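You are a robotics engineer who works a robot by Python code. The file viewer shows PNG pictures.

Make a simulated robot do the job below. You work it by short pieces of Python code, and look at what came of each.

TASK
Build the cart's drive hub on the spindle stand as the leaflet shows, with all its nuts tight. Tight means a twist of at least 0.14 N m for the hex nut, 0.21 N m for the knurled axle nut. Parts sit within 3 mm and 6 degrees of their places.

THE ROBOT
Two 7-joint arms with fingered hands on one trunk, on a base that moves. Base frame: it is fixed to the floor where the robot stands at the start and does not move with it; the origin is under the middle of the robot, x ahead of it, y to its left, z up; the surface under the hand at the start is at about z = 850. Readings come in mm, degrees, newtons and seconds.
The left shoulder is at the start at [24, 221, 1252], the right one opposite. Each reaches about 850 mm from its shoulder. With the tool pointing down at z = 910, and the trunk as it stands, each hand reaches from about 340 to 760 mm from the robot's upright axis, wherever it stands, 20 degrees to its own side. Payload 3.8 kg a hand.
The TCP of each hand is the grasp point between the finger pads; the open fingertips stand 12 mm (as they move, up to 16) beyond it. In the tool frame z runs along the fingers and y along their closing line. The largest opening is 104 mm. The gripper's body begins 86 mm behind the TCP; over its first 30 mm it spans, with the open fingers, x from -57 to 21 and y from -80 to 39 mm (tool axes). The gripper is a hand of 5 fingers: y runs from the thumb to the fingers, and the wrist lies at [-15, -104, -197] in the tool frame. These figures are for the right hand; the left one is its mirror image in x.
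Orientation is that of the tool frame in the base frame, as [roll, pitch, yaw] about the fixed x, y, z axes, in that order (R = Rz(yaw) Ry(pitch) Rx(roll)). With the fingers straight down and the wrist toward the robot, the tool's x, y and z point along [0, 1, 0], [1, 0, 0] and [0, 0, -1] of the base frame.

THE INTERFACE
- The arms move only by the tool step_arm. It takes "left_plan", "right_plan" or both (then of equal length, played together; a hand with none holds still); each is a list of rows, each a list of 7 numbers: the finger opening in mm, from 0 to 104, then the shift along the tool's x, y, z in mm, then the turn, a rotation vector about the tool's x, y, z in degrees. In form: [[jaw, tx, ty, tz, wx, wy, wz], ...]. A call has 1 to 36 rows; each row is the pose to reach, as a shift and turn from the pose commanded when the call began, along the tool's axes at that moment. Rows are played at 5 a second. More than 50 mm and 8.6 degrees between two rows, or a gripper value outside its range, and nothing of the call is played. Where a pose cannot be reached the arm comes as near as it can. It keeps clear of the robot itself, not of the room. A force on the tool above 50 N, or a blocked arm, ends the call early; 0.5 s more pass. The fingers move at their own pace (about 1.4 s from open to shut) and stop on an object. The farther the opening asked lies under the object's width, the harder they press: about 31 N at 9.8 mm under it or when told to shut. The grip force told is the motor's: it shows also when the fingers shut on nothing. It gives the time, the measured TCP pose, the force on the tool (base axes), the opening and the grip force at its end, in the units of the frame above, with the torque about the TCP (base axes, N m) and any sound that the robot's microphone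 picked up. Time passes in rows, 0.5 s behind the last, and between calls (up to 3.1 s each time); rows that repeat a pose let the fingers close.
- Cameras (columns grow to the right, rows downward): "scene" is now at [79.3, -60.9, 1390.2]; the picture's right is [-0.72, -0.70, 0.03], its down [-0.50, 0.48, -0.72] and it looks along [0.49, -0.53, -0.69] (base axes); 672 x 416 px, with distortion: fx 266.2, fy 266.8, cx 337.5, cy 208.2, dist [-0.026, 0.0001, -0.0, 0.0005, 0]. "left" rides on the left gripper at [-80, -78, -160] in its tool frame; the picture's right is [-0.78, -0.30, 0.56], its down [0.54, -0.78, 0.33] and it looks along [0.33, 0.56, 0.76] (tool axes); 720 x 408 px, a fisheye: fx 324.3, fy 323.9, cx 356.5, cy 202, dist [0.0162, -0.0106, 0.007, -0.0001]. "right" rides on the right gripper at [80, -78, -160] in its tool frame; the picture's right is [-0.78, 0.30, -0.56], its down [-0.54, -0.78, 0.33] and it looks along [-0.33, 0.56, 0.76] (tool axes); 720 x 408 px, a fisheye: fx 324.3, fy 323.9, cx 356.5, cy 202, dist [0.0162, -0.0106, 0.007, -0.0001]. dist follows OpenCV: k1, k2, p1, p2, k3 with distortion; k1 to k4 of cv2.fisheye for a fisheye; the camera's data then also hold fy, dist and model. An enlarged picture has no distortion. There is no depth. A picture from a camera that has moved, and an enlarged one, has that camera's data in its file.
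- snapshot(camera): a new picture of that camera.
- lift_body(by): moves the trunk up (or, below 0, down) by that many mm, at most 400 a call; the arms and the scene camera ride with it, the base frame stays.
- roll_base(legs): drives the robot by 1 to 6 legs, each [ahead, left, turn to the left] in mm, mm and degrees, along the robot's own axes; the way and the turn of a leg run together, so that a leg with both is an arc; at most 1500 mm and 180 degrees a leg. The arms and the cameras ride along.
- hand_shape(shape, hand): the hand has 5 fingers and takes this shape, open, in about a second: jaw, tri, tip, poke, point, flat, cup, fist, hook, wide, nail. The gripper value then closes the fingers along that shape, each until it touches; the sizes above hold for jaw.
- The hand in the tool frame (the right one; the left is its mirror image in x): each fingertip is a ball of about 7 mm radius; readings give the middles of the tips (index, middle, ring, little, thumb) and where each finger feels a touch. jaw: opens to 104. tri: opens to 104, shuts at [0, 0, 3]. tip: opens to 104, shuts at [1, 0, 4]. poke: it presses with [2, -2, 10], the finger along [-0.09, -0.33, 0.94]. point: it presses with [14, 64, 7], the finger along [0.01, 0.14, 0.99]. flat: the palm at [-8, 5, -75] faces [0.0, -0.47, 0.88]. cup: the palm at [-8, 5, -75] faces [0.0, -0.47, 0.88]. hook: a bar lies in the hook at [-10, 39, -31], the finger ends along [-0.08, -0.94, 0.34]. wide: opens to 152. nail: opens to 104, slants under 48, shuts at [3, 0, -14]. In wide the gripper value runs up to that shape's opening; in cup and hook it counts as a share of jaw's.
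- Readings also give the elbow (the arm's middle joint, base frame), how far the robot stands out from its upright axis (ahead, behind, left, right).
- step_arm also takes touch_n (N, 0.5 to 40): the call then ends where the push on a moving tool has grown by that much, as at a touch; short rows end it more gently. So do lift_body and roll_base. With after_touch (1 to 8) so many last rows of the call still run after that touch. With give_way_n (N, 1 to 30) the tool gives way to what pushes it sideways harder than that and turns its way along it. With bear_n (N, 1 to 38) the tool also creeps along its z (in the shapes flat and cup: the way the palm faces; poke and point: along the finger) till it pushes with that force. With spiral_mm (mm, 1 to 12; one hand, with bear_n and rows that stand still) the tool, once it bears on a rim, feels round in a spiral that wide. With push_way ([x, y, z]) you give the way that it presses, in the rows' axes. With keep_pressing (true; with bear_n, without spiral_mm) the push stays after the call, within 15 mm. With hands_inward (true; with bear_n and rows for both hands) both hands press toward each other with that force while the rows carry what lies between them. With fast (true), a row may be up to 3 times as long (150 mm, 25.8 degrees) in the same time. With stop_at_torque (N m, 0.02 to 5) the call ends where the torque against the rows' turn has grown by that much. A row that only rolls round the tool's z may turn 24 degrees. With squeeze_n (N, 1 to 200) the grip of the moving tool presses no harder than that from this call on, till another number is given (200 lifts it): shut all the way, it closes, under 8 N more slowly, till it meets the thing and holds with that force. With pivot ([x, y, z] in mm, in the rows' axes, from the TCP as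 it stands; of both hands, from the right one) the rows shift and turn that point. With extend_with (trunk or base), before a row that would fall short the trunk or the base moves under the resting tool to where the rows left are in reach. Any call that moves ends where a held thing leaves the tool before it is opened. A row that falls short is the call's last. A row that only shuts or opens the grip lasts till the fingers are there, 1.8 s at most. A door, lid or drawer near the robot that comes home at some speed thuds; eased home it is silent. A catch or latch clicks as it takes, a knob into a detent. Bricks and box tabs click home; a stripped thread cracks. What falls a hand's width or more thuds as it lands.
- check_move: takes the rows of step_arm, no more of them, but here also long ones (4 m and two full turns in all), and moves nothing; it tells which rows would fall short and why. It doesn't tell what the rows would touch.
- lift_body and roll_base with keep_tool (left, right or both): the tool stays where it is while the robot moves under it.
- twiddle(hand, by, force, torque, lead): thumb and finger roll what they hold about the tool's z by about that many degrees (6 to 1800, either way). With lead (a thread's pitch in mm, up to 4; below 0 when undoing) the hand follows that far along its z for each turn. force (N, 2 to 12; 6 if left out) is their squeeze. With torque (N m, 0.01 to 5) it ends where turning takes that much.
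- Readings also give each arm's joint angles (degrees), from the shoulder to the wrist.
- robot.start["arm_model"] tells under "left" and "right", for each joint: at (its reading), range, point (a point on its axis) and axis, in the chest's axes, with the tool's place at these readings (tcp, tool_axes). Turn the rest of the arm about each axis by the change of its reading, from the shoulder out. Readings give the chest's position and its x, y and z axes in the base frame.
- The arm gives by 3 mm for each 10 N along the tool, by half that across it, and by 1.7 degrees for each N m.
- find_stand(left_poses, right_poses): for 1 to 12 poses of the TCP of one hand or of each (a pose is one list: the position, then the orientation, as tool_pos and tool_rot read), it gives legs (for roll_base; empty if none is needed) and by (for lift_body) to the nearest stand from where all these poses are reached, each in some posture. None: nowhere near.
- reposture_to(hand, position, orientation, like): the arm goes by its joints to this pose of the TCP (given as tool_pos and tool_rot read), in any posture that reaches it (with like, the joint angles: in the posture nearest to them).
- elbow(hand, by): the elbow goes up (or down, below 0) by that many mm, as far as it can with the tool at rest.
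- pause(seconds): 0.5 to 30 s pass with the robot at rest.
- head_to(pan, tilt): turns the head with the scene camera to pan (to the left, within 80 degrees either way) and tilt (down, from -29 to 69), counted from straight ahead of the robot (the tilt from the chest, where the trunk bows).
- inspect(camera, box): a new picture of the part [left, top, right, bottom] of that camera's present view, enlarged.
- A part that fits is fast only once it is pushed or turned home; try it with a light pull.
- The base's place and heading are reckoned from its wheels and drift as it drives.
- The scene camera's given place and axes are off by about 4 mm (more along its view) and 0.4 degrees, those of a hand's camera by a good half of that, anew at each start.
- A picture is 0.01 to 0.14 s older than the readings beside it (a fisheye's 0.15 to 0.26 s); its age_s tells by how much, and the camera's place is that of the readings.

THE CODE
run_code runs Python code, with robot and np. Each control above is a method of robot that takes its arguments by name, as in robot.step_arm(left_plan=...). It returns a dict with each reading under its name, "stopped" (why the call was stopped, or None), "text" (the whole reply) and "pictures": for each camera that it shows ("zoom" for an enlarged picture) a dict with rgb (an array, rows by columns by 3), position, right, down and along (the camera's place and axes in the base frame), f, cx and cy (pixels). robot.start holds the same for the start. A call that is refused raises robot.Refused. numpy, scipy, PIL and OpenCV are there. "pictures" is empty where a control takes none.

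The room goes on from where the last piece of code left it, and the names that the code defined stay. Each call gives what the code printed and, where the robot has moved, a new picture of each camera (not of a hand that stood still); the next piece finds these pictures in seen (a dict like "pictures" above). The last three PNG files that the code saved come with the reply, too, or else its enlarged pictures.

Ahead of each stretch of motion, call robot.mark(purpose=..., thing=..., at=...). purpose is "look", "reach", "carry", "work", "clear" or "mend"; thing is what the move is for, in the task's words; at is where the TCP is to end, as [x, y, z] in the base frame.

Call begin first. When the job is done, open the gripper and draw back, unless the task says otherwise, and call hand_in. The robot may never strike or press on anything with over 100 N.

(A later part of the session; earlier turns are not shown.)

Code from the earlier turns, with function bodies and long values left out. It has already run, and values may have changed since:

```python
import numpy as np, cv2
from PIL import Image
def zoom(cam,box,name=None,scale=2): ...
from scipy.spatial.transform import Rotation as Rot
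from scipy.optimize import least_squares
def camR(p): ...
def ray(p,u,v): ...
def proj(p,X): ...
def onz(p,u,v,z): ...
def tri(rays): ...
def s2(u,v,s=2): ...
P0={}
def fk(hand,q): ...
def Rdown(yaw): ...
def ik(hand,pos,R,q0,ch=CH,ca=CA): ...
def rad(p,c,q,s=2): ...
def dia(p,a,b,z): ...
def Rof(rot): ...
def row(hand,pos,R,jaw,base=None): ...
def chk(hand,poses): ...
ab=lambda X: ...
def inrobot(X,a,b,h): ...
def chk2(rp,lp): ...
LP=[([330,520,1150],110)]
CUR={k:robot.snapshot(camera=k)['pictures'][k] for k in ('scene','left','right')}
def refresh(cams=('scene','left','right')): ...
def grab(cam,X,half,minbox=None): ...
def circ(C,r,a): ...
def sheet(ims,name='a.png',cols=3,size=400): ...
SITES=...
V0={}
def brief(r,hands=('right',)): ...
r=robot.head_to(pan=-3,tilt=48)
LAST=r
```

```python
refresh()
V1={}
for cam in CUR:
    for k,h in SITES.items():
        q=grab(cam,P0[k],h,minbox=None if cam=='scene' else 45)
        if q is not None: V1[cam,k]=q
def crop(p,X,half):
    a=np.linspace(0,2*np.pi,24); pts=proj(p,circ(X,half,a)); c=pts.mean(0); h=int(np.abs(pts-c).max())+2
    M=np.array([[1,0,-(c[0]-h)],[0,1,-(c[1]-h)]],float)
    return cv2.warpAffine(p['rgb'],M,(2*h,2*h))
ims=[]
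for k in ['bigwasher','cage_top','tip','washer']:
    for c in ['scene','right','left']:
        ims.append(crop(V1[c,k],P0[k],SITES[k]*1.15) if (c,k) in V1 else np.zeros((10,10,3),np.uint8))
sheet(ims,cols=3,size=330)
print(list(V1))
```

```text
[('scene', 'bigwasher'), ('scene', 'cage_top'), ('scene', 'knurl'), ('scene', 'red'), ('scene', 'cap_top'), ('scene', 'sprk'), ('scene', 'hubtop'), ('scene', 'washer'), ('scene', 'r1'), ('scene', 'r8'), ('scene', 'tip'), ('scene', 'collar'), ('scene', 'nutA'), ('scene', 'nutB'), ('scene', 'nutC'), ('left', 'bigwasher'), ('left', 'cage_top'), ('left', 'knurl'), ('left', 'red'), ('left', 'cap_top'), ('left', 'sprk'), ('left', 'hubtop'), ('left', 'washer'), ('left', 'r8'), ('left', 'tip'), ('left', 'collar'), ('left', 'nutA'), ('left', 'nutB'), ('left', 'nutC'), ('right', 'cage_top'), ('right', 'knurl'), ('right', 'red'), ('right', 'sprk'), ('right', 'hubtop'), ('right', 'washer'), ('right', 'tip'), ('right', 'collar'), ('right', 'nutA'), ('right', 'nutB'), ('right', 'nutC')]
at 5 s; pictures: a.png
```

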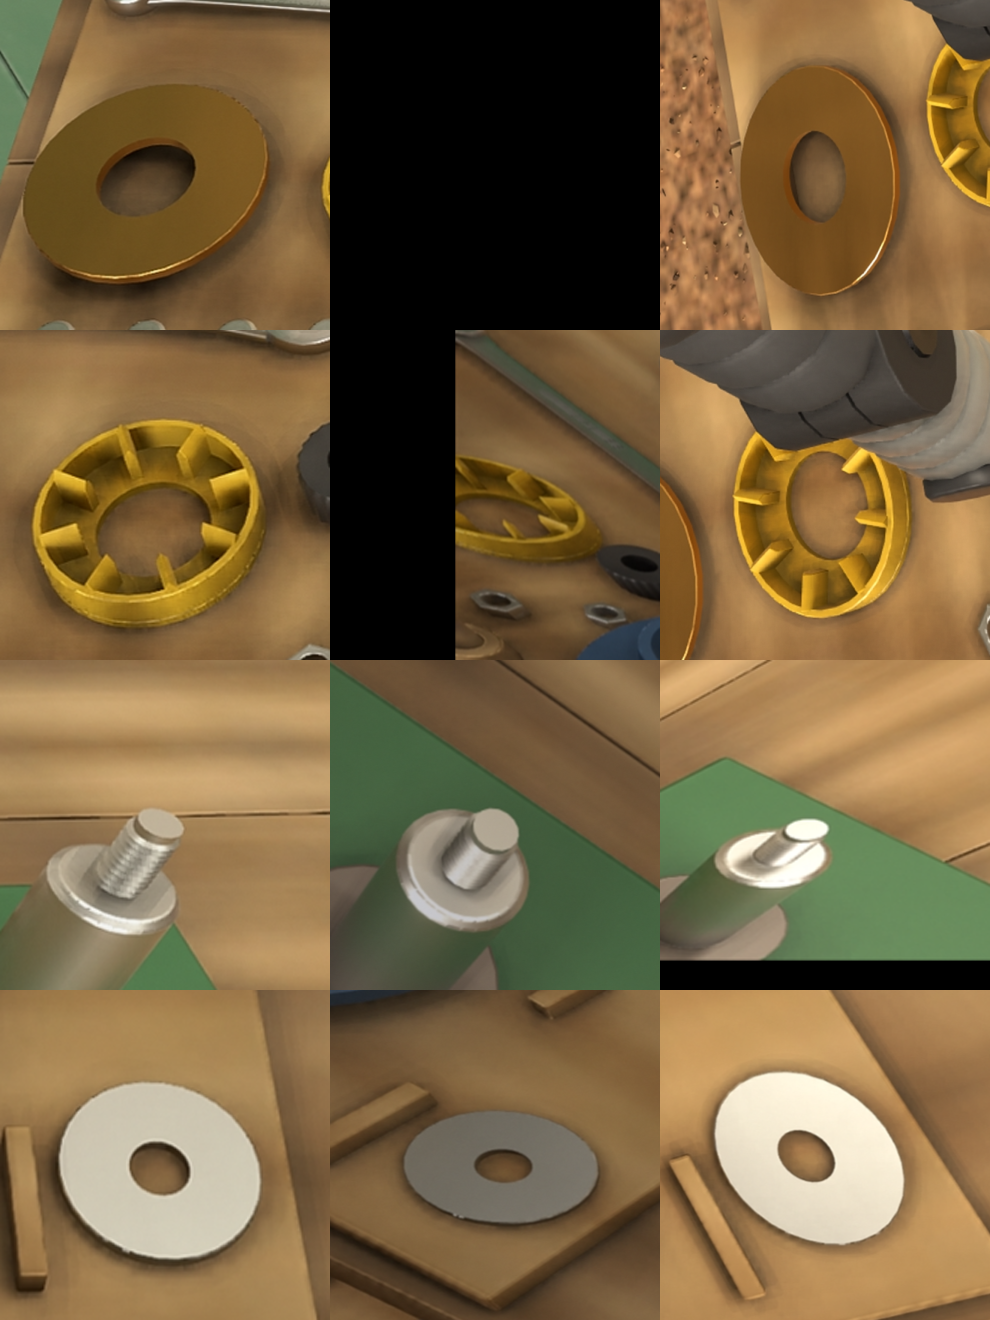

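```python
def sample(p,X,blur=0.7):
    key='_b%.1f'%blur
    if key not in p: p[key]=cv2.GaussianBlur(p['rgb'].astype(np.float32),(0,0),blur)
    uv=proj(p,X.reshape(-1,3)).astype(np.float32); sh=X.shape[:-1]
    out=cv2.remap(p[key],uv[:,0].reshape(sh),uv[:,1].reshape(sh),cv2.INTER_LINEAR,borderMode=cv2.BORDER_CONSTANT,borderValue=(np.nan,)*3)
    return out
def topview(p,C,half,n=400,R=np.eye(3)):
    g=np.linspace(half,-half,n); X=np.array(C,float)+g[:,None,None]*R[:,0]+g[None,:,None]*R[:,1]
    return np.nan_to_num(sample(p,X,0.3)).clip(0,255).astype(np.uint8)
def tv_px(C,half,n,X,R=np.eye(3)):
    d=(np.atleast_2d(X)-C)@R; return np.stack([(half-d[:,1])/(2*half)*(n-1),(half-d[:,0])/(2*half)*(n-1)],1)
def tv_pt(C,half,n,u,v,R=np.eye(3)):
    return np.array(C,float)+(half-v/(n-1)*2*half)*R[:,0]+(half-u/(n-1)*2*half)*R[:,1]
def edges(p,C,r,a,w,R=np.eye(3),pol=0):
    s=np.linspace(-w,w,41); e=np.cos(a)[:,None]*R[:,0]+np.sin(a)[:,None]*R[:,1]
    X=np.array(C)+(r+s)[None,:,None]*e[:,None,:]
    I=sample(p,X); G=np.gradient(I,axis=1)
    g=np.nan_to_num(np.linalg.norm(G,axis=2) if pol==0 else pol*G.sum(2))
    i=g[:,1:-1].argmax(1)+1; k=np.arange(len(a)); y0,y1,y2=g[k,i-1],g[k,i],g[k,i+1]
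    d=np.clip(0.5*(y0-y2)/np.minimum(y0-2*y1+y2,-1e-6),-1,1); rr=r+s[i]+d*(s[1]-s[0])
    ok=(i>1)&(i<39)&(y1>0.2*np.median(y1))&(y1>0)
    return (np.array(C)+rr[:,None]*e)[ok], y1[ok]/(s[1]-s[0])
def fitc(p,C,r,search=4,w=1.0,arc=None,fixr=False,R=np.eye(3),pol=0,dr=(0,)):
    C=np.array(C,float); a=np.linspace(0,2*np.pi,120,endpoint=False) if arc is None else np.radians(np.linspace(arc[0],arc[1],100))
    if search>0:
        half=r+search+2; n=int(2*half/0.2)+1; g=np.linspace(-half,half,n); st=g[1]-g[0]
        I=np.nan_to_num(sample(p,C+g[:,None,None]*R[:,0]+g[None,:,None]*R[:,1],1.0)); gx=np.gradient(I,axis=0); gy=np.gradient(I,axis=1)
        m=int(search/st); best=(-1e9,)
        for d_ in dr:
            sc=np.zeros((2*m+1,2*m+1))
            for t in a:
                i=int(round((half+(r+d_)*np.cos(t))/st)); j=int(round((half+(r+d_)*np.sin(t))/st))
                v=gx[i-m:i+m+1,j-m:j+m+1]*np.cos(t)+gy[i-m:i+m+1,j-m:j+m+1]*np.sin(t)
                sc+=np.sqrt(np.linalg.norm(v,axis=2)) if pol==0 else np.sqrt(np.maximum(pol*v.sum(2),0))
            i,j=np.unravel_index(sc.argmax(),sc.shape)
            if sc[i,j]>best[0]: best=(sc[i,j],i,j,d_)
        C=C+(best[1]-m)*st*R[:,0]+(best[2]-m)*st*R[:,1]; r=r+best[3]
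    for ww in (w,w*0.6):
        E,g=edges(p,C,r,a,ww,R,pol)
        if len(E)<12: return None
        L=(E-C)@R
        f=lambda x: np.hypot(L[:,0]-x[0],L[:,1]-x[1])-(r if fixr else x[2])
        s=least_squares(f,[0,0,r],loss='cauchy',f_scale=0.12)
        C=C+s.x[0]*R[:,0]+s.x[1]*R[:,1]; r=r if fixr else s.x[2]
    res=f(s.x); inl=np.abs(res)<0.25
    return dict(C=C,r=r,E=E,inl=inl.sum()/len(a),rms=float(np.sqrt(np.mean(res[inl]**2))) if inl.any() else 9,ok=inl)
def showfit(p,F,half=None,n=200,label='',R=np.eye(3)):
    half=half or F['r']*1.35+2; im=topview(p,F['C'],half,n,R).copy()
    for q,o in zip(tv_px(F['C'],half,n,F['E'],R),F['ok']): cv2.circle(im,(int(round(q[0])),int(round(q[1]))),0 if n<300 else 1,(0,255,0) if o else (255,0,255),-1)
    cv2.putText(im,label,(2,11),0,0.38,(0,255,255),1); return im
LM={'bw':('bigwasher',P0['bigwasher'],15.5,0),'sprk':('sprk',P0['sprk'],36.5,0),'sh1':('sprk',P0['sh1'],4.3,1),'sh2':('sprk',P0['sh2'],4.3,1),'sh3':('sprk',P0['sh3'],4.3,1),
'hub':('hubtop',P0['hubtop'],27.6,0),'red':('red',P0['red'],15.9,0),'knurl':('knurl',P0['knurl'],6.3,1),'washer':('washer',P0['washer'],6.5,1),'tip':('tip',P0['tip'],5,0),'r1':('r1',P0['r1'],5.3,-1),'r8':('r8',P0['r8'],5.3,-1),'collar':('collar',P0['collar'],29.8,0)}
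FIT={}
ims=[]
for n,(site,C,r,pol) in LM.items():
    for ep,V in enumerate((V0,V1)):
        for cam in ('scene','right','left'):
            p=V.get((cam,site)); F=fitc(p,C,r,search=7,pol=pol,dr=(-.4,0,.4)) if p else None
            if F: FIT[n,ep,cam]=F; ims.append(showfit(p,F,label='%s %d%s r%.2f %.2f'%(n,ep,cam[0],F['r'],F['inl'])))
            else: ims.append(np.zeros((10,10,3),np.uint8))
sheet(ims[:42],'a.png',6,200); sheet(ims[42:],'b.png',6,200)
```

```text
at 5 s; pictures: a.png, b.png
```

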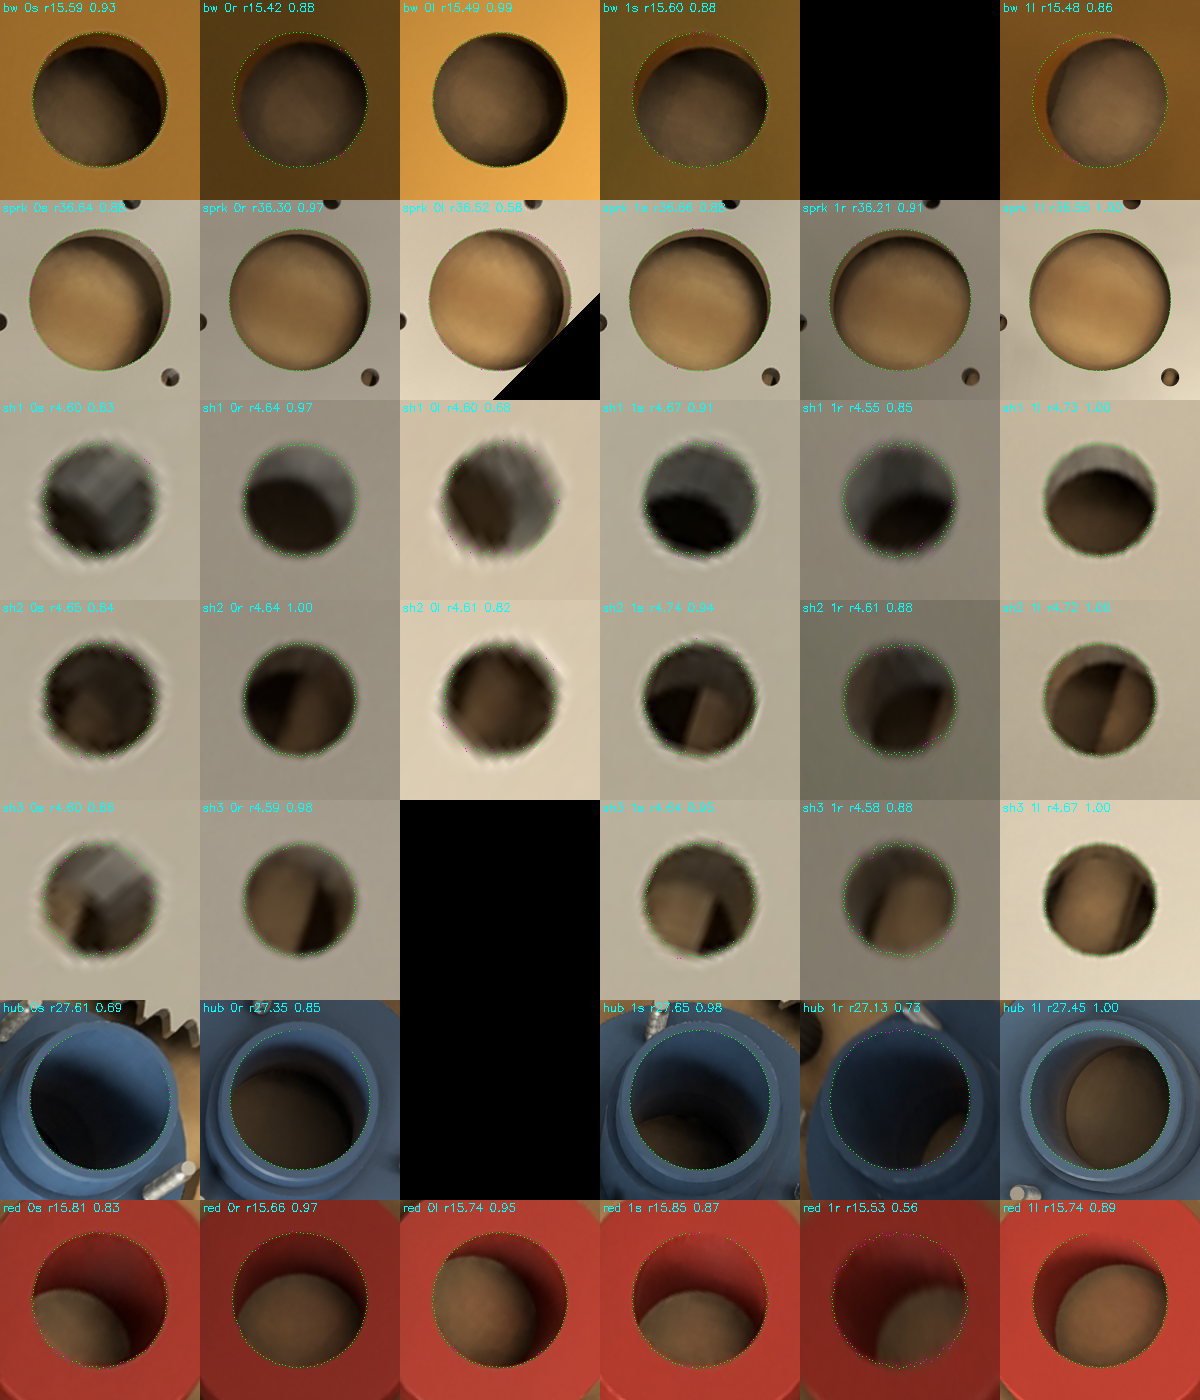

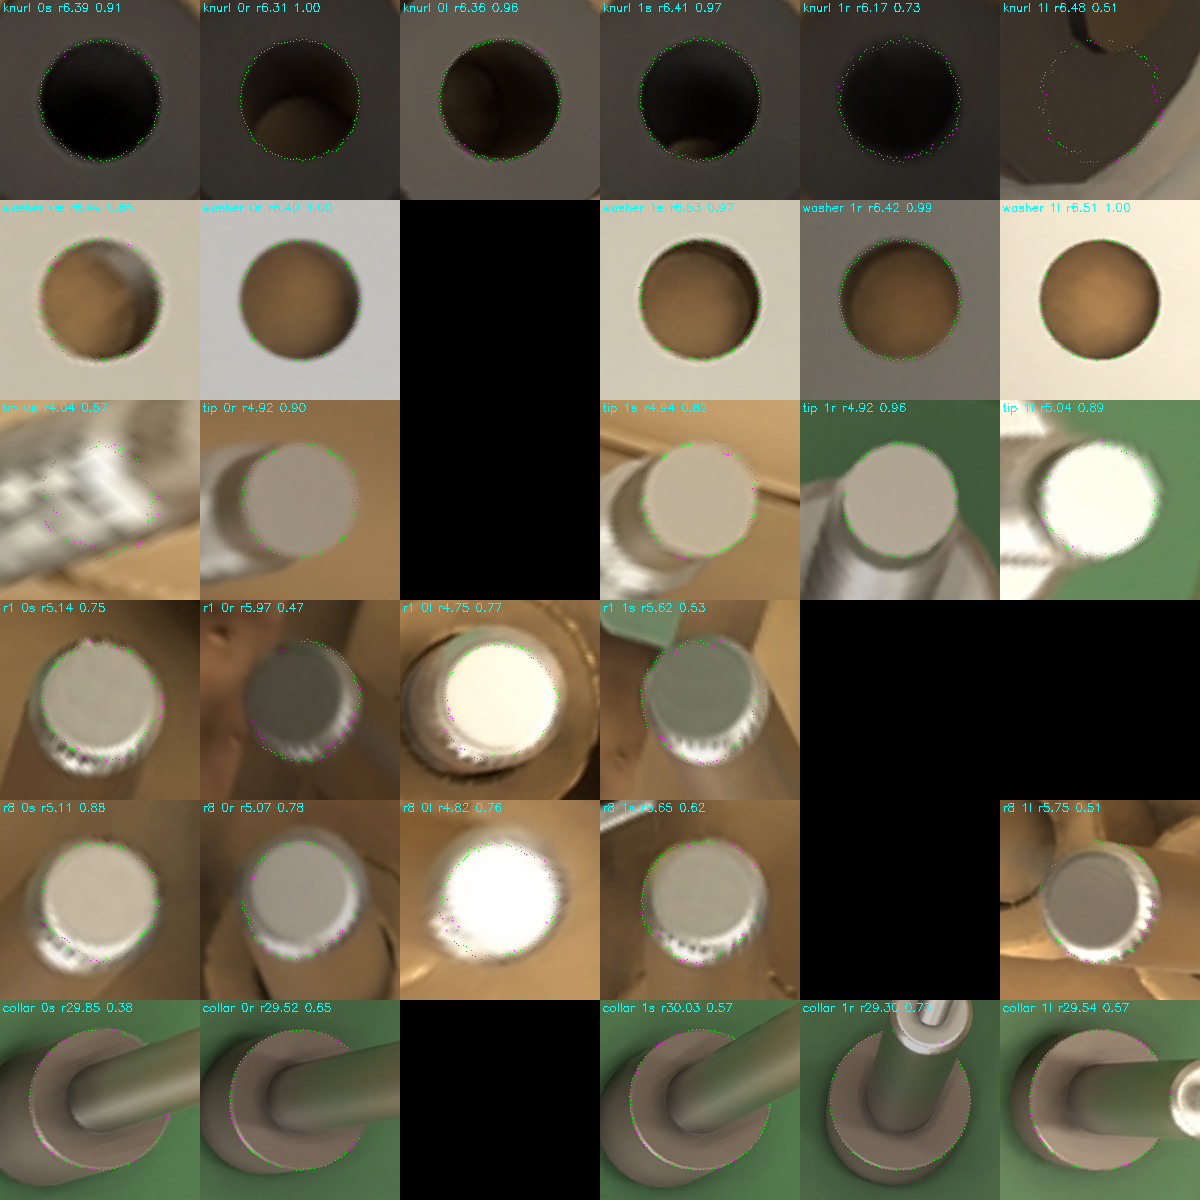

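```python
OBS=[]  # (landmark, view id, xy normalised, r/depth, sigma mm, use radius)
VIEWS={}
def addobs(n,ep,p,F,sig=0.08,user=True):
    nom=p.get('nom',p); cam=p['cam']; vid=(cam,ep,tuple(np.round(nom['position'],0)))
    VIEWS.setdefault(vid,(np.array(nom['position'],float),camR(nom)))
    c=(F['C']-p['position'])@camR(p)
    OBS.append(dict(n=n,vid=vid,d=c/np.linalg.norm(c),dist=np.linalg.norm(c),r=F['r'],sig=sig,user=user and F['r']>14,C=F['C'].copy()))
bad={('knurl',1,'left'),('tip',0,'scene')}
for (n,ep,cam),F in FIT.items():
    if (n,ep,cam) in bad or n in('r1','r8'): continue
    addobs(n,ep,(V0,V1)[ep][cam,LM[n][0]],F,sig=0.25 if n=='collar' else (0.08 if F['inl']>0.8 else 0.2),user=n!='collar' and F['inl']>0.8)
CAMS=['scene','left','right']; MOUNT={c:np.zeros(6) for c in CAMS}; LMX={}; REF_EP=1
def BA(vt=0.15,vr=0.02,verbose=True):
    names=sorted({o['n'] for o in OBS}); vids=list(VIEWS); eps=sorted({v[1] for v in vids}-{REF_EP})
    x0=[];ix={}
    def add(k,v): ix[k]=slice(len(x0),len(x0)+len(v)); x0.extend(v)
    for c in CAMS: add(c,MOUNT[c])
    for e in eps: add(('ep',e),[0]*6)
    for v in vids: add(v,[0]*6)
    for n in names:
        o=[o for o in OBS if o['n']==n][-1]; add(('lm',n),list(LMX.get(n,np.r_[o['C'],o['r']])))
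    rv=lambda v: cv2.Rodrigues(np.radians(np.asarray(v,float)))[0]
    piv=np.array([0,-330,0.])
    def poses(x):
        out={}
        for v in vids:
            p,R=VIEWS[v]; m=x[ix[v[0]]]; d=x[ix[v]]
            p=p+R@m[:3]+d[:3]; R=rv(d[3:])@R@rv(m[3:])
            if v[1]!=REF_EP: e=x[ix['ep',v[1]]]; Re=rv(e[3:]); p=Re@(p-piv)+piv+e[:3]; R=Re@R
            out[v]=(p,R)
        return out
    def f(x,full=False):
        PS=poses(x); res=[]; per=[]
        for o in OBS:
            p,R=PS[o['vid']]; L=x[ix['lm',o['n']]]; c=(L[:3]-p)@R; dist=np.linalg.norm(c); e=(c/dist-o['d'])*dist
            er=(o['r']*dist/o['dist']-L[3]); per.append((o['n'],o['vid'][:2],round(float(np.linalg.norm(e)),2),round(float(er),2)))
            res+=list(e/o['sig'])+[er/(0.06 if o['user'] else 3)]
        for c in CAMS: res+=list(x[ix[c]]/(np.array([3,3,5,.4,.4,.4])*(1 if c=='scene' else .6)))
        for e in eps: res+=list(x[ix['ep',e]]/[10,10,.3,.03,.03,1])
        for v in vids: res+=list(x[ix[v]]/[vt,vt,vt,vr,vr,vr])
        return per if full else np.array(res)
    s=least_squares(f,np.array(x0,float),loss='soft_l1',f_scale=2,max_nfev=25)
    cov=np.linalg.pinv(s.jac.T@s.jac); sd=np.sqrt(np.diag(cov))
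    for c in CAMS: MOUNT[c]=s.x[ix[c]]
    for n in names: LMX[n]=s.x[ix['lm',n]]
    per=f(s.x,True)
    print('cost',round(s.cost,1),'obs',len(OBS),'rms mm',np.sqrt(np.mean([a[2]**2 for a in per])).round(3),'worst',sorted(per,key=lambda a:-a[2])[:4])
    if verbose:
        for c in CAMS: print(c,MOUNT[c],'+-',sd[ix[c]])
        for e in eps: print('ep',e,s.x[ix['ep',e]])
        for v in vids[-8:]: print(v[:2],s.x[ix[v]])
        for n in names: print(n,LMX[n],'+-',sd[ix['lm',n]][:3])
    return s,ix
s,ix=BA()
Image.new('RGB',(8,8)).save('a.png')
```

```text
cost 540.4 obs 58 rms mm 0.65 worst [('hub', ('scene', 0), 2.07, 0.14), ('knurl', ('scene', 0), 1.74, 0.19), ('hub', ('right', 1), 1.69, -0.16), ('bw', ('scene', 0), 1.44, 0.05)]
scene [-0.11  0.08  1.56  0.07 -0.07 -0.12] +- [1.08 1.44 1.4  0.12 0.11 0.11]
left [ 0.16 -0.2  -0.47 -0.05 -0.02 -0.14] +- [1.22 1.27 1.76 0.13 0.1  0.11]
right [ 0.06 -0.94 -1.18  0.11 -0.11  0.15] +- [1.3  1.16 1.84 0.11 0.1  0.12]
ep 0 [-0.1  -0.03  0.52 -0.07 -0.1   0.38]
('scene', 0) [-0.03  0.3  -0.03  0.08  0.02  0.07]
('right', 0) [-0.23 -0.17  0.4  -0.19  0.04 -0.01]
('left', 0) [ 0.2  -0.12 -0.03 -0.    0.    0.02]
('scene', 1) [ 0.77 -0.35 -0.76 -0.04 -0.06 -0.06]
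('left', 1) [-0.29  0.    0.17  0.   -0.   -0.01]
('right', 1) [ 0.47  0.58  0.2  -0.02 -0.07  0.01]
bw [ 492.54 -220.61  867.66   15.52] +- [2.2  1.82 3.02]
collar [ 346.58 -850.32  888.68   29.54] +- [1.96 2.03 2.92]
hub [ 398.91 -450.55  918.02   27.67] +- [1.82 1.25 2.9 ]
knurl [ 464.68 -359.31  871.35    6.17] +- [2.08 1.47 2.99]
red [ 612.63 -391.32  870.7    15.78] +- [2.66 1.67 2.99]
sh1 [ 588.72 -565.85  871.03    4.73] +- [2.63 1.58 2.98]
sh2 [ 525.35 -496.97  870.61    4.72] +- [2.34 1.45 2.97]
sh3 [ 496.26 -585.76  872.22    4.67] +- [2.28 1.47 2.97]
sprk [ 536.85 -549.63  871.15   36.64] +- [2.41 1.49 2.97]
tip [ 346.59 -851.12  975.43    5.04] +- [1.9  1.97 2.58]
washer [ 318.72 -550.84  862.54    6.51] +- [1.61 1.21 2.98]
at 5 s; pictures: a.png
```

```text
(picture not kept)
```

```python
print(s.status,s.nfev,s.message)
for cam in ('scene','left','right'):
    for site in ('sprk','hubtop','knurl','washer','red','cage_top'):
        p=V1.get((cam,site))
        if p is None: continue
        out=[]
        for n in ('sh2','washer','knurl','red'):
            uv=proj(p,LM[n][1])[0]; H,W=p['rgb'].shape[:2]
            if 30<uv[0]<W-30 and 30<uv[1]<H-30:
                F=fitc(p,LM[n][1],LM[n][2],search=7,pol=LM[n][3],dr=(-.4,0,.4))
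                if F: out.append((n,F['C'][:2].round(2).tolist(),round(F['inl'],2)))
        print(cam,site,p['f'],p['cx'],p['cy'],out)
Image.new('RGB',(8,8)).save('a.png')
```

```text
0 25 The maximum number of function evaluations is exceeded.
scene sprk 1605.6 233.1 351.0 [('sh2', [524.65, -497.09], np.float64(0.94))]
scene hubtop 1605.6 360.2 115.6 [('knurl', [463.79, -359.59], np.float64(0.96))]
scene knurl 1603.6 626.2 121.7 [('knurl', [463.83, -359.5], np.float64(0.98))]
scene washer 1599.6 28.3 -71.0 [('washer', [315.38, -550.6], np.float64(0.98))]
scene red 1603.6 620.2 387.2 [('sh2', [524.89, -497.05], np.float64(0.95)), ('red', [611.5, -390.44], np.float64(0.87))]
scene cage_top 1599.6 764.4 85.4 [('knurl', [463.72, -359.7], np.float64(0.92))]
left sprk 2235.1 -393.6 90.8 [('sh2', [526.38, -496.42], np.float64(1.0))]
left hubtop 1482.6 -193.5 -465.1 []
left knurl 1958.2 71.7 -637.0 [('knurl', [471.67, -366.13], np.float64(0.51))]
left washer 1281.1 -680.1 -385.3 [('washer', [319.76, -549.77], np.float64(1.0))]
left red 2412.5 296.8 -163.9 [('red', [613.27, -391.05], np.float64(0.89))]
left cage_top 2024.6 241.8 -785.2 [('knurl', [471.21, -365.67], np.float64(0.52))]
right sprk 1037.7 1407.4 1061.6 [('sh2', [521.48, -500.36], np.float64(0.88)), ('red', [607.19, -395.73], np.float64(0.5))]
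right hubtop 403.7 865.6 865.6 [('sh2', [521.63, -500.08], np.float64(0.51)), ('knurl', [461.44, -363.11], np.float64(0.76)), ('red', [607.21, -395.51], np.float64(0.42))]
right knurl 431.6 925.4 925.4 [('sh2', [521.82, -500.1], np.float64(0.56)), ('knurl', [461.25, -363.2], np.float64(0.73)), ('red', [607.13, -395.53], np.float64(0.45))]
right washer 908.4 1564.1 600.8 [('washer', [314.84, -555.89], np.float64(0.99))]
right red 470.4 1008.6 1008.6 [('knurl', [461.29, -363.26], np.float64(0.81)), ('red', [607.17, -395.63], np.float64(0.56))]
right cage_top 448.5 961.8 961.8 [('sh2', [521.62, -500.02], np.float64(0.6)), ('knurl', [461.41, -363.11], np.float64(0.72)), ('red', [607.17, -395.48], np.float64(0.59))]
at 5 s; pictures: a.png
```

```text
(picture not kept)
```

```python
from types import SimpleNamespace
def gn(f,x0,it=10,k=2.0,eps=1e-4):
    x=np.array(x0,float)
    for i in range(it):
        r=f(x)
        if i<3 or i==it-1: J=np.stack([(f(x+eps*e)-r)/eps for e in np.eye(len(x))],1)
        w=np.ones_like(r) if i<2 else (1+(r/k)**2)**-0.25
        x=x-np.linalg.lstsq(J*w[:,None],r*w,rcond=None)[0]
    r=f(x); return SimpleNamespace(x=x,jac=J*w[:,None],cost=0.5*float((r*w)@(r*w)),fun=r)
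_ls=least_squares
def BA(vt=0.15,vr=0.02,verbose=True):
    names=sorted({o['n'] for o in OBS}); vids=list(VIEWS); eps=sorted({v[1] for v in vids}-{REF_EP})
    x0=[];ix={}
    def add(k,v): ix[k]=slice(len(x0),len(x0)+len(v)); x0.extend(v)
    for c in CAMS: add(c,MOUNT[c])
    for e in eps: add(('ep',e),[0]*6)
    for v in vids: add(v,[0]*6)
    for n in names:
        o=[o for o in OBS if o['n']==n][-1]; add(('lm',n),list(LMX.get(n,np.r_[o['C'],o['r']])))
    rv=lambda v: Rot.from_rotvec(np.radians(v)).as_matrix()
    piv=np.array([0,-330,0.]); ar=lambda k:np.arange(ix[k].start,ix[k].stop)
    VP=np.array([VIEWS[v][0] for v in vids]); VR=np.array([VIEWS[v][1] for v in vids])
    im=np.array([ar(v[0]) for v in vids]); iv=np.array([ar(v) for v in vids]); ie=np.array([ar(('ep',v[1])) if v[1]!=REF_EP else [len(x0)]*6 for v in vids])
    ov=np.array([vids.index(o['vid']) for o in OBS]); il=np.array([ar(('lm',o['n'])) for o in OBS])
    D=np.array([o['d'] for o in OBS]); sg=np.array([o['sig'] for o in OBS]); ang=np.array([o['r']/o['dist'] for o in OBS]); sr=np.array([0.06 if o['user'] else 3 for o in OBS])
    pr=np.zeros(len(x0))
    for c in CAMS: pr[ix[c]]=1/(np.array([3,3,5,.4,.4,.4])*(1 if c=='scene' else .6))
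    for e in eps: pr[ix['ep',e]]=1/np.array([10,10,.3,.03,.03,1])
    for v in vids: pr[ix[v]]=1/np.array([vt,vt,vt,vr,vr,vr])
    def f(x,full=False):
        x_=np.r_[x,0]; m=x_[im]; d=x_[iv]; e=x_[ie]; Re=rv(e[:,3:])
        p=VP+np.einsum('nij,nj->ni',VR,m[:,:3])+d[:,:3]; R=Re@rv(d[:,3:])@VR@rv(m[:,3:]); p=np.einsum('nij,nj->ni',Re,p-piv)+piv+e[:,:3]
        L=x_[il]; c=np.einsum('ni,nij->nj',L[:,:3]-p[ov],R[ov]); dist=np.linalg.norm(c,axis=1); E=c-D*dist[:,None]; er=ang*dist-L[:,3]
        if full: return [(o['n'],o['vid'][:2],round(float(np.linalg.norm(a)),2),round(float(b),2)) for o,a,b in zip(OBS,E,er)]
        return np.r_[(E/sg[:,None]).ravel(),er/sr,(x*pr)[pr>0]]
    s=gn(f,x0)
    sd=np.sqrt(np.diag(np.linalg.pinv(s.jac.T@s.jac)))
    for c in CAMS: MOUNT[c]=s.x[ix[c]]
    for n in names: LMX[n]=s.x[ix['lm',n]]
    per=f(s.x,True)
    print('cost',round(s.cost,1),'obs',len(OBS),'rms mm',np.sqrt(np.mean([a[2]**2 for a in per])).round(3),'worst',sorted(per,key=lambda a:-a[2])[:4])
    if verbose:
        for c in CAMS: print(c,MOUNT[c],'+-',sd[ix[c]])
        for e in eps: print('ep',e,s.x[ix['ep',e]])
        for v in vids[-6:]: print(v[:2],s.x[ix[v]])
        for n in names: print(n,LMX[n],'+-',sd[ix['lm',n]][:3])
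    return s,ix
s,ix=BA()
```

```text
cost 23.9 obs 58 rms mm 0.084 worst [('collar', ('scene', 1), 0.31, 0.25), ('hub', ('scene', 0), 0.19, -0.05), ('hub', ('right', 1), 0.19, -0.16), ('red', ('right', 1), 0.18, -0.1)]
scene [-2.68  1.8   0.63 -0.08  0.15  0.02] +- [0.63 1.2  1.25 0.07 0.09 0.1 ]
left [ 2.27 -0.52 -2.09 -0.49 -0.06 -0.04] +- [1.17 1.25 1.68 0.1  0.07 0.1 ]
right [ 0.56  0.14 -3.85 -0.1  -0.16 -0.01] +- [1.27 1.08 1.86 0.08 0.08 0.1 ]
ep 0 [-2.12  1.71  0.24 -0.01 -0.    0.43]
('scene', 0) [ 0.    0.03  0.08  0.   -0.01  0.01]
('right', 0) [-0.02 -0.03 -0.13 -0.01  0.02 -0.03]
('left', 0) [ 0.01  0.    0.11 -0.01 -0.01  0.02]
('scene', 1) [ 0.   -0.01 -0.08 -0.    0.01 -0.01]
('left', 1) [-0.02 -0.01 -0.11  0.01  0.   -0.02]
('right', 1) [ 0.02  0.02  0.14  0.01 -0.02  0.03]
bw [ 487.45 -219.25  868.6    15.46] +- [1.79 1.46 2.8 ]
collar [ 343.45 -851.72  884.46   29.9 ] +- [1.75 1.93 2.75]
hub [ 396.08 -448.74  913.09   27.94] +- [1.5  1.05 2.64]
knurl [ 460.12 -358.15  870.58    6.32] +- [1.71 1.2  2.78]
red [ 608.36 -389.36  869.22   15.77] +- [2.26 1.47 2.79]
sh1 [ 585.38 -564.61  868.07    4.65] +- [2.27 1.49 2.8 ]
sh2 [ 521.78 -495.43  868.2     4.67] +- [1.99 1.31 2.79]
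sh3 [ 493.67 -585.05  868.25    4.68] +- [1.95 1.37 2.79]
sprk [ 533.6  -548.34  868.18   36.75] +- [2.07 1.39 2.79]
tip [ 343.92 -851.91  972.58    4.99] +- [1.74 1.9  2.48]
washer [ 314.94 -549.77  859.89    6.54] +- [1.31 1.07 2.8 ]
at 5 s; pictures: none, as the robot has not moved
```

```python
from scipy.spatial.transform import Slerp
def fix(p,cam=None):
    nom=p.get('nom',p); cam=cam or p['cam']; m=MOUNT[cam]; R=camR(nom)
    q={k:v for k,v in p.items()}; q['nom']={k:nom[k] for k in ('position','right','down','along')}; q['cam']=cam
    q['position']=np.array(nom['position'])+R@m[:3]; R=R@Rot.from_rotvec(np.radians(m[3:])).as_matrix()
    q['right'],q['down'],q['along']=R.T; return q
def look(cam,X,half,minbox=None):
    q=grab(cam,X,half,minbox or (34 if cam=='scene' else 45)); return None if q is None else fix(q)
def pose(h,r=None):
    r=r or LAST; return np.array(r[h+'_tool_pos'],float),Rof(r[h+'_tool_rot'])
def asR(o): return Rdown(o) if np.isscalar(o) else np.array(o)
def dense(h,wps,jaw0,blend):
    p0,R0=pose(h); Ps=[p0]+[np.array(w[0],float) for w in wps]; Rs=[R0]+[asR(w[1]) for w in wps]; Js=[jaw0]+[w[2] for w in wps]
    # state: position, yaw (unwrapped), tilt rotvec, jaw
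    def dec(R):
        z=R[:,2]; ax=np.cross([0,0,-1.],z); sn=np.linalg.norm(ax); tv=ax/sn*np.arctan2(sn,-z[2]) if sn>1e-9 else np.zeros(3)
        R2=Rot.from_rotvec(-tv).as_matrix()@R; return np.degrees(np.arctan2(R2[1,0],R2[0,0])),np.degrees(tv)
    X=[];prev=None
    for i,(p,R,j) in enumerate(zip(Ps,Rs,Js)):
        y,tv=dec(R)
        if i==0: ref=YAWREF[h]
        elif np.isscalar(wps[i-1][1]): ref=wps[i-1][1]
        elif len(wps[i-1])>3: ref=wps[i-1][3]
        else: ref=prev
        y=ref+(y-ref+180)%360-180; prev=y; X.append(np.r_[p,y,tv,j])
    X=np.array(X); out=[X[0]]
    for i in range(1,len(X)):
        if i==len(X)-1: out+=list(np.linspace(out[-1],X[i],60)[1:]); break
        l1=np.linalg.norm(X[i,:3]-X[i-1,:3])+1e-6; l2=np.linalg.norm(X[i+1,:3]-X[i,:3])+1e-6; b=blend[i-1] if np.ndim(blend) else blend
        A=X[i]+(X[i-1]-X[i])*min(0.5,b/l1); B=X[i]+(X[i+1]-X[i])*min(0.5,b/l2)
        out+=list(np.linspace(out[-1],A,60)[1:]); t=np.linspace(0,1,40)[1:,None]; out+=list((1-t)**2*A+2*t*(1-t)*X[i]+t*t*B)
    return np.array(out)
def enc(x): return Rot.from_rotvec(np.radians(x[4:7])).as_matrix()@Rdown(x[3])
YAWREF={'left':75,'right':75}; JAW={'left':104,'right':104}
def plan(paths,step=46,astep=8.0,blend=60,hold=0,n=None,ramp=2.0):
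    D={};Sx={}
    for h,w in paths.items():
        X=dense(h,w,JAW[h],blend); d=np.diff(X,axis=0)
        c=np.maximum.reduce([np.linalg.norm(d[:,:3],axis=1)/step,np.hypot(d[:,3],np.linalg.norm(d[:,4:7],axis=1))/astep,np.abs(d[:,7])/16])+1e-9
        D[h]=X; Sx[h]=np.r_[0,np.cumsum(c)]
    L=max(s[-1] for s in Sx.values()); rp=min(ramp,L); N=n or max(1,int(np.ceil(L+rp-1e-6)))
    t=np.linspace(0,N,2001); v=np.minimum(1,np.minimum(t,N-t)/max(min(rp,N/2),1e-6)); u=np.cumsum(v); u=(u-u[0])/(u[-1]-u[0]); u=np.interp(np.arange(1,N+1),t,u)
    out={}
    for h,X in D.items():
        Y=np.stack([np.interp(u*Sx[h][-1],Sx[h],X[:,k]) for k in range(8)],1)
        rows=[row(h,y[:3],enc(y),np.clip(y[7],0,152),pose(h)) for y in Y]; out[h+'_plan']=rows+[rows[-1]]*hold
    return out,{h:X[-1] for h,X in D.items()}
def check(paths,**k):
    pl,_=plan(paths,**k); r=robot.check_move(**pl); t='\n'.join(l for l in r['text'].split('\n') if 'fingertips' not in l); print(len(list(pl.values())[0]),'rows:',t); return 'every row is in reach' in t
def take(r):
    global LAST; LAST=r
    for c,p in r['pictures'].items():
        if c in CUR: CUR[c]=p
def go(paths,opts={},quiet=False,chk=True,**k):
    pl,end=plan(paths,**k)
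    if chk:
        c=robot.check_move(**pl)
        if 'every row is in reach' not in c['text']: raise RuntimeError(c['text'])
    r=robot.step_arm(**pl,**opts); take(r)
    for h in paths: YAWREF[h]=end[h][3]; JAW[h]=end[h][7]
    if not quiet:
        brief(r,list(paths))
        for h in paths: print('  err',pose(h)[0]-end[h][:3],'rows',len(pl[h+'_plan']))
    return r
def W(x,y,z): 
    c,s=np.cos(np.radians(-15.1)),np.sin(np.radians(-15.1)); return np.array([-19.2+c*x-s*y,-326.1+s*x+c*y,z])
BW=LMX['bw'][:3].copy()
ps=fix(V1['scene','bigwasher']); pl_=fix(V1['left','bigwasher'])
for p in (ps,pl_):
    F=fitc(p,BW,38,search=0,w=1.2); print('outer',F['C'],F['r'],F['inl'])
    for z in (3,4,5):
        F=fitc(p,BW-[0,0,z],15.46,search=0,w=0.8,fixr=True,arc=(-20,70) if p is ps else (20,110)); print(z,F['C'],F['inl'])
check({'right':[(W(500,-150,1100),90,100),([BW[0],BW[1],1000],100,94),([BW[0],BW[1],930],100,94)],'left':[(W(470,150,1180),75,104),(W(380,500,1150),70,104)]},blend=150)
sheet([topview(ps,BW,100,500),topview(pl_,BW,100,500)],cols=2,size=500)
```

```text
outer [ 487.27 -219.17  868.6 ] 37.995508403770316 0.8833333333333333
3 [ 486.8  -219.39  865.6 ] 0.9
4 [ 487.59 -219.11  864.6 ] 0.91
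5 [ 488.4  -218.82  863.6 ] 0.95
outer [ 487.19 -219.68  868.6 ] 38.01636160867195 0.8166666666666667
3 [ 487.   -220.12  865.6 ] 0.97
4 [ 487.33 -219.33  864.6 ] 0.98
5 [ 487.63 -218.56  863.6 ] 0.99
20 rows: right hand would fall short: row 13, 14, 15, 16, 17, 18, 19, 20 (row 13: joint 1, 2 at its end (1 is at the shoulder); short by 36.0 mm and 1.0 degrees; another posture of the arm reaches the last pose; with extend_with the robot looks for a place from which the rows are in reach)
at 5 s; pictures: scene, a.png
```

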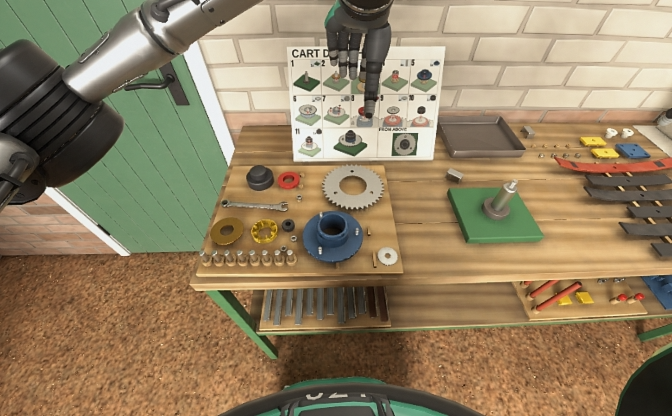

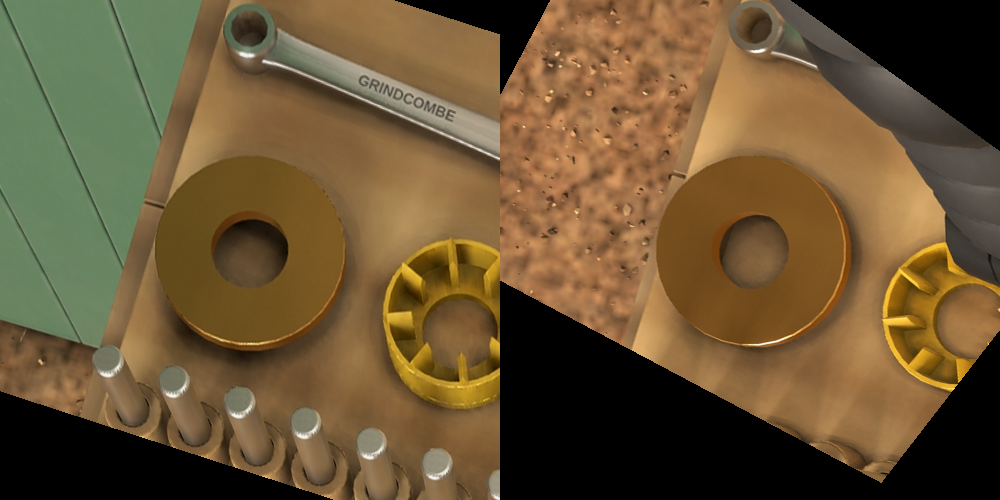

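```python
LPK=[(W(470,150,1180),75,104),(W(380,500,1150),70,104)]
for via in [[(W(500,-300,1040),80,100),(W(500,-60,1020),90,100)],[(W(480,-200,1020),80,100)],[(W(520,-200,1100),80,100)],[(W(430,-250,1020),80,100)]]:
  for yw in (100,115):
    print(yw,end=' '); check({'right':via+[([BW[0],BW[1],990],yw,94),([BW[0],BW[1],868],yw,94)],'left':LPK},blend=120)
Image.new('RGB',(8,8)).save('a.png')
```

```text
100 22 rows: every row is in reach
115 22 rows: every row is in reach
100 21 rows: every row is in reach
115 21 rows: every row is in reach
100 22 rows: right hand would fall short: row 13, 14, 15, 16, 17, 18, 19, 20, 21, 22 (row 13: joint 1, 2 at its end (1 is at the shoulder); short by 18.0 mm and 1.0 degrees; another posture of the arm reaches the last pose; with extend_with the robot looks for a place from which the rows are in reach)
115 22 rows: right hand would fall short: row 13, 14, 15, 16, 17, 18, 19, 20, 21, 22 (row 13: joint 1, 2 at its end (1 is at the shoulder); short by 9.0 mm and 1.0 degrees; another posture of the arm reaches the last pose; with extend_with the robot looks for a place from which the rows are in reach)
100 21 rows: every row is in reach
115 21 rows: every row is in reach
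at 5 s; pictures: scene, a.png
```

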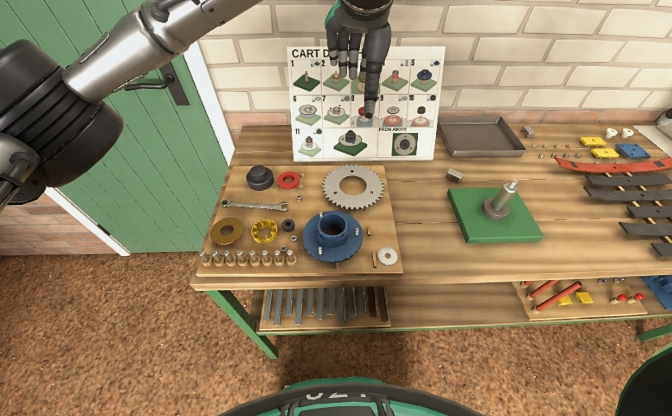

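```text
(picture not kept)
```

```python
robot.mark(purpose='reach',thing='bronze thrust washer',at=[BW[0],BW[1],870])
take(robot.hand_shape(shape='jaw',hand='right'))
r=go({'right':[(W(480,-200,1020),80,100),([BW[0],BW[1],990],102,92),([BW[0],BW[1],915],102,92)],'left':LPK},blend=120)
print(r['right_fingertips'],r['right_elbow'],r['chest position'],r['robot x, y, heading'])
```

```text
Traceback (most recent call last):
  File "code22", line 4, in <module>
    r=go({'right':[(W(480,-200,1020),80,100),([BW[0],BW[1],990],102,92),([BW[0],BW[1],915],102,92)],'left':LPK},blend=120)
  File "code20", line 59, in go
    if 'every row is in reach' not in c['text']: raise RuntimeError(c['text'])
                                                 ^^^^^^^^^^^^^^^^^^^^^^^^^^^^^
RuntimeError: right hand would fall short: row 13, 14, 15, 16, 17, 18, 19, 20, 21 (row 13: joint 1, 2 at its end (1 is at the shoulder); short by 16.0 mm and 1.0 degrees; another posture of the arm reaches the last pose; with extend_with the robot looks for a place from which the rows are in reach)
left fingertips at the last pose, as now bent (base frame): [[531.0, 33.0, 1148.0], [537.0, 49.0, 1147.0], [544.0, 64.0, 1151.0], [547.0, 80.0, 1170.0], [423.0, 79.0, 1149.0]]
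right fingertips at the last pose, as now bent (base frame): [[544.0, -202.0, 913.0], [543.0, -220.0, 911.0], [545.0, -236.0, 913.0], [545.0, -252.0, 930.0], [429.0, -233.0, 913.0]]
at 6 s; pictures: scene, right
```

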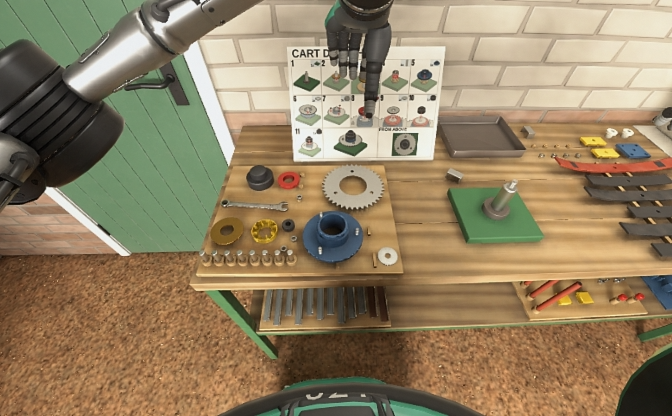

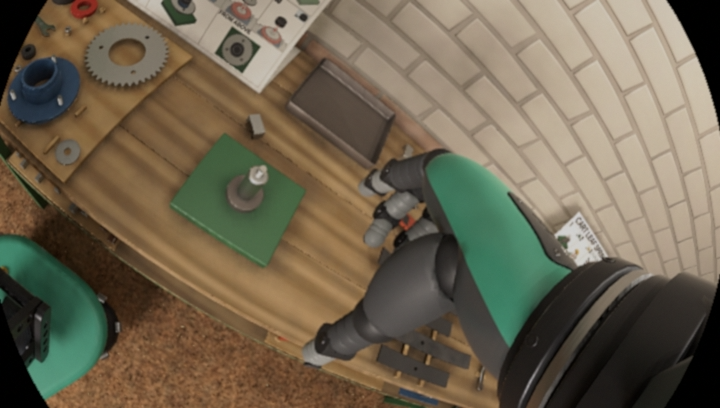

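```python
for via in [[(W(500,-300,1040),80,100),(W(500,-60,1020),90,100)],[(W(400,-330,1010),75,100),(W(460,-60,990),90,100)],[(W(380,-350,1030),80,100)],[(W(520,-400,1050),75,100),(W(520,-60,1000),85,100)]]:
  for yw,z in ((100,980),(105,990),(110,970)):
    print(yw,end=' '); check({'right':via+[([BW[0],BW[1],z],yw,92),([BW[0],BW[1],915],yw,92)],'left':LPK},blend=120)
Image.new('RGB',(8,8)).save('a.png')
```

```text
100 21 rows: every row is in reach
105 21 rows: every row is in reach
110 21 rows: every row is in reach
100 21 rows: every row is in reach
105 21 rows: every row is in reach
110 21 rows: every row is in reach
100 21 rows: every row is in reach
105 21 rows: every row is in reach
110 20 rows: every row is in reach
100 22 rows: every row is in reach
105 22 rows: every row is in reach
110 22 rows: every row is in reach
at 6 s; pictures: scene, a.png
```

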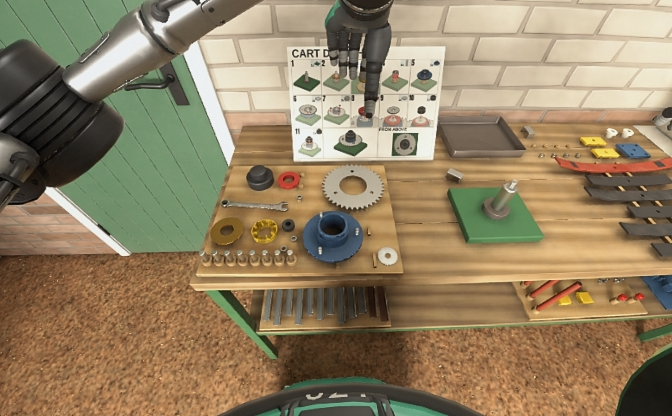

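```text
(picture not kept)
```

```python
r=go({'right':[(W(400,-330,1020),75,100),(W(460,-60,990),90,100),([BW[0],BW[1],980],103,92),([BW[0],BW[1],915],103,92)],'left':LPK},blend=120)
print(r['right_fingertips'],r['right_elbow'],r['chest position'],r['robot x, y, heading'])
```

```text
t=11.6 stopped=None
 right pos [486.0, -222.2, 913.3] rot [-179.8, 0.0, 102.9] F [0.0, 0.0, -0.1] M [0.02, 0.06, -0.01] gap 91.5 grip 0.0 q [64.2, -9.7, -81.9, 68.9, 30.2, -67.5, 53.9]
 left pos [479.2, 58.3, 1152.7] rot [179.8, -0.3, 70.0] F [-0.3, 0.0, 0.3] M [0.0, -0.01, 0.02] gap 103.6 grip 0.1 q [75.0, 110.1, -60.8, 109.5, 102.0, -62.6, -3.6]
 left joints allow a turn about the tool's z of: [90.0, -90.0] | right joints allow a turn about the tool's z of: [30.0, -80.0]
  err [-1.45 -2.95 -1.7 ] rows 21
  err [1.27 0.66 2.7 ] rows 21
[[5.7, 53.4, 4.4], [-11.2, 53.6, 4.0], [-26.6, 54.1, 0.6], [-41.7, 50.2, -14.9], [-0.5, -53.3, 3.3]] [206.1, -534.1, 1117.8] [-35.1, -321.5, 1252.9] [-19.2, -326.1, -15.1]
at 12 s; pictures: scene, right, left
```

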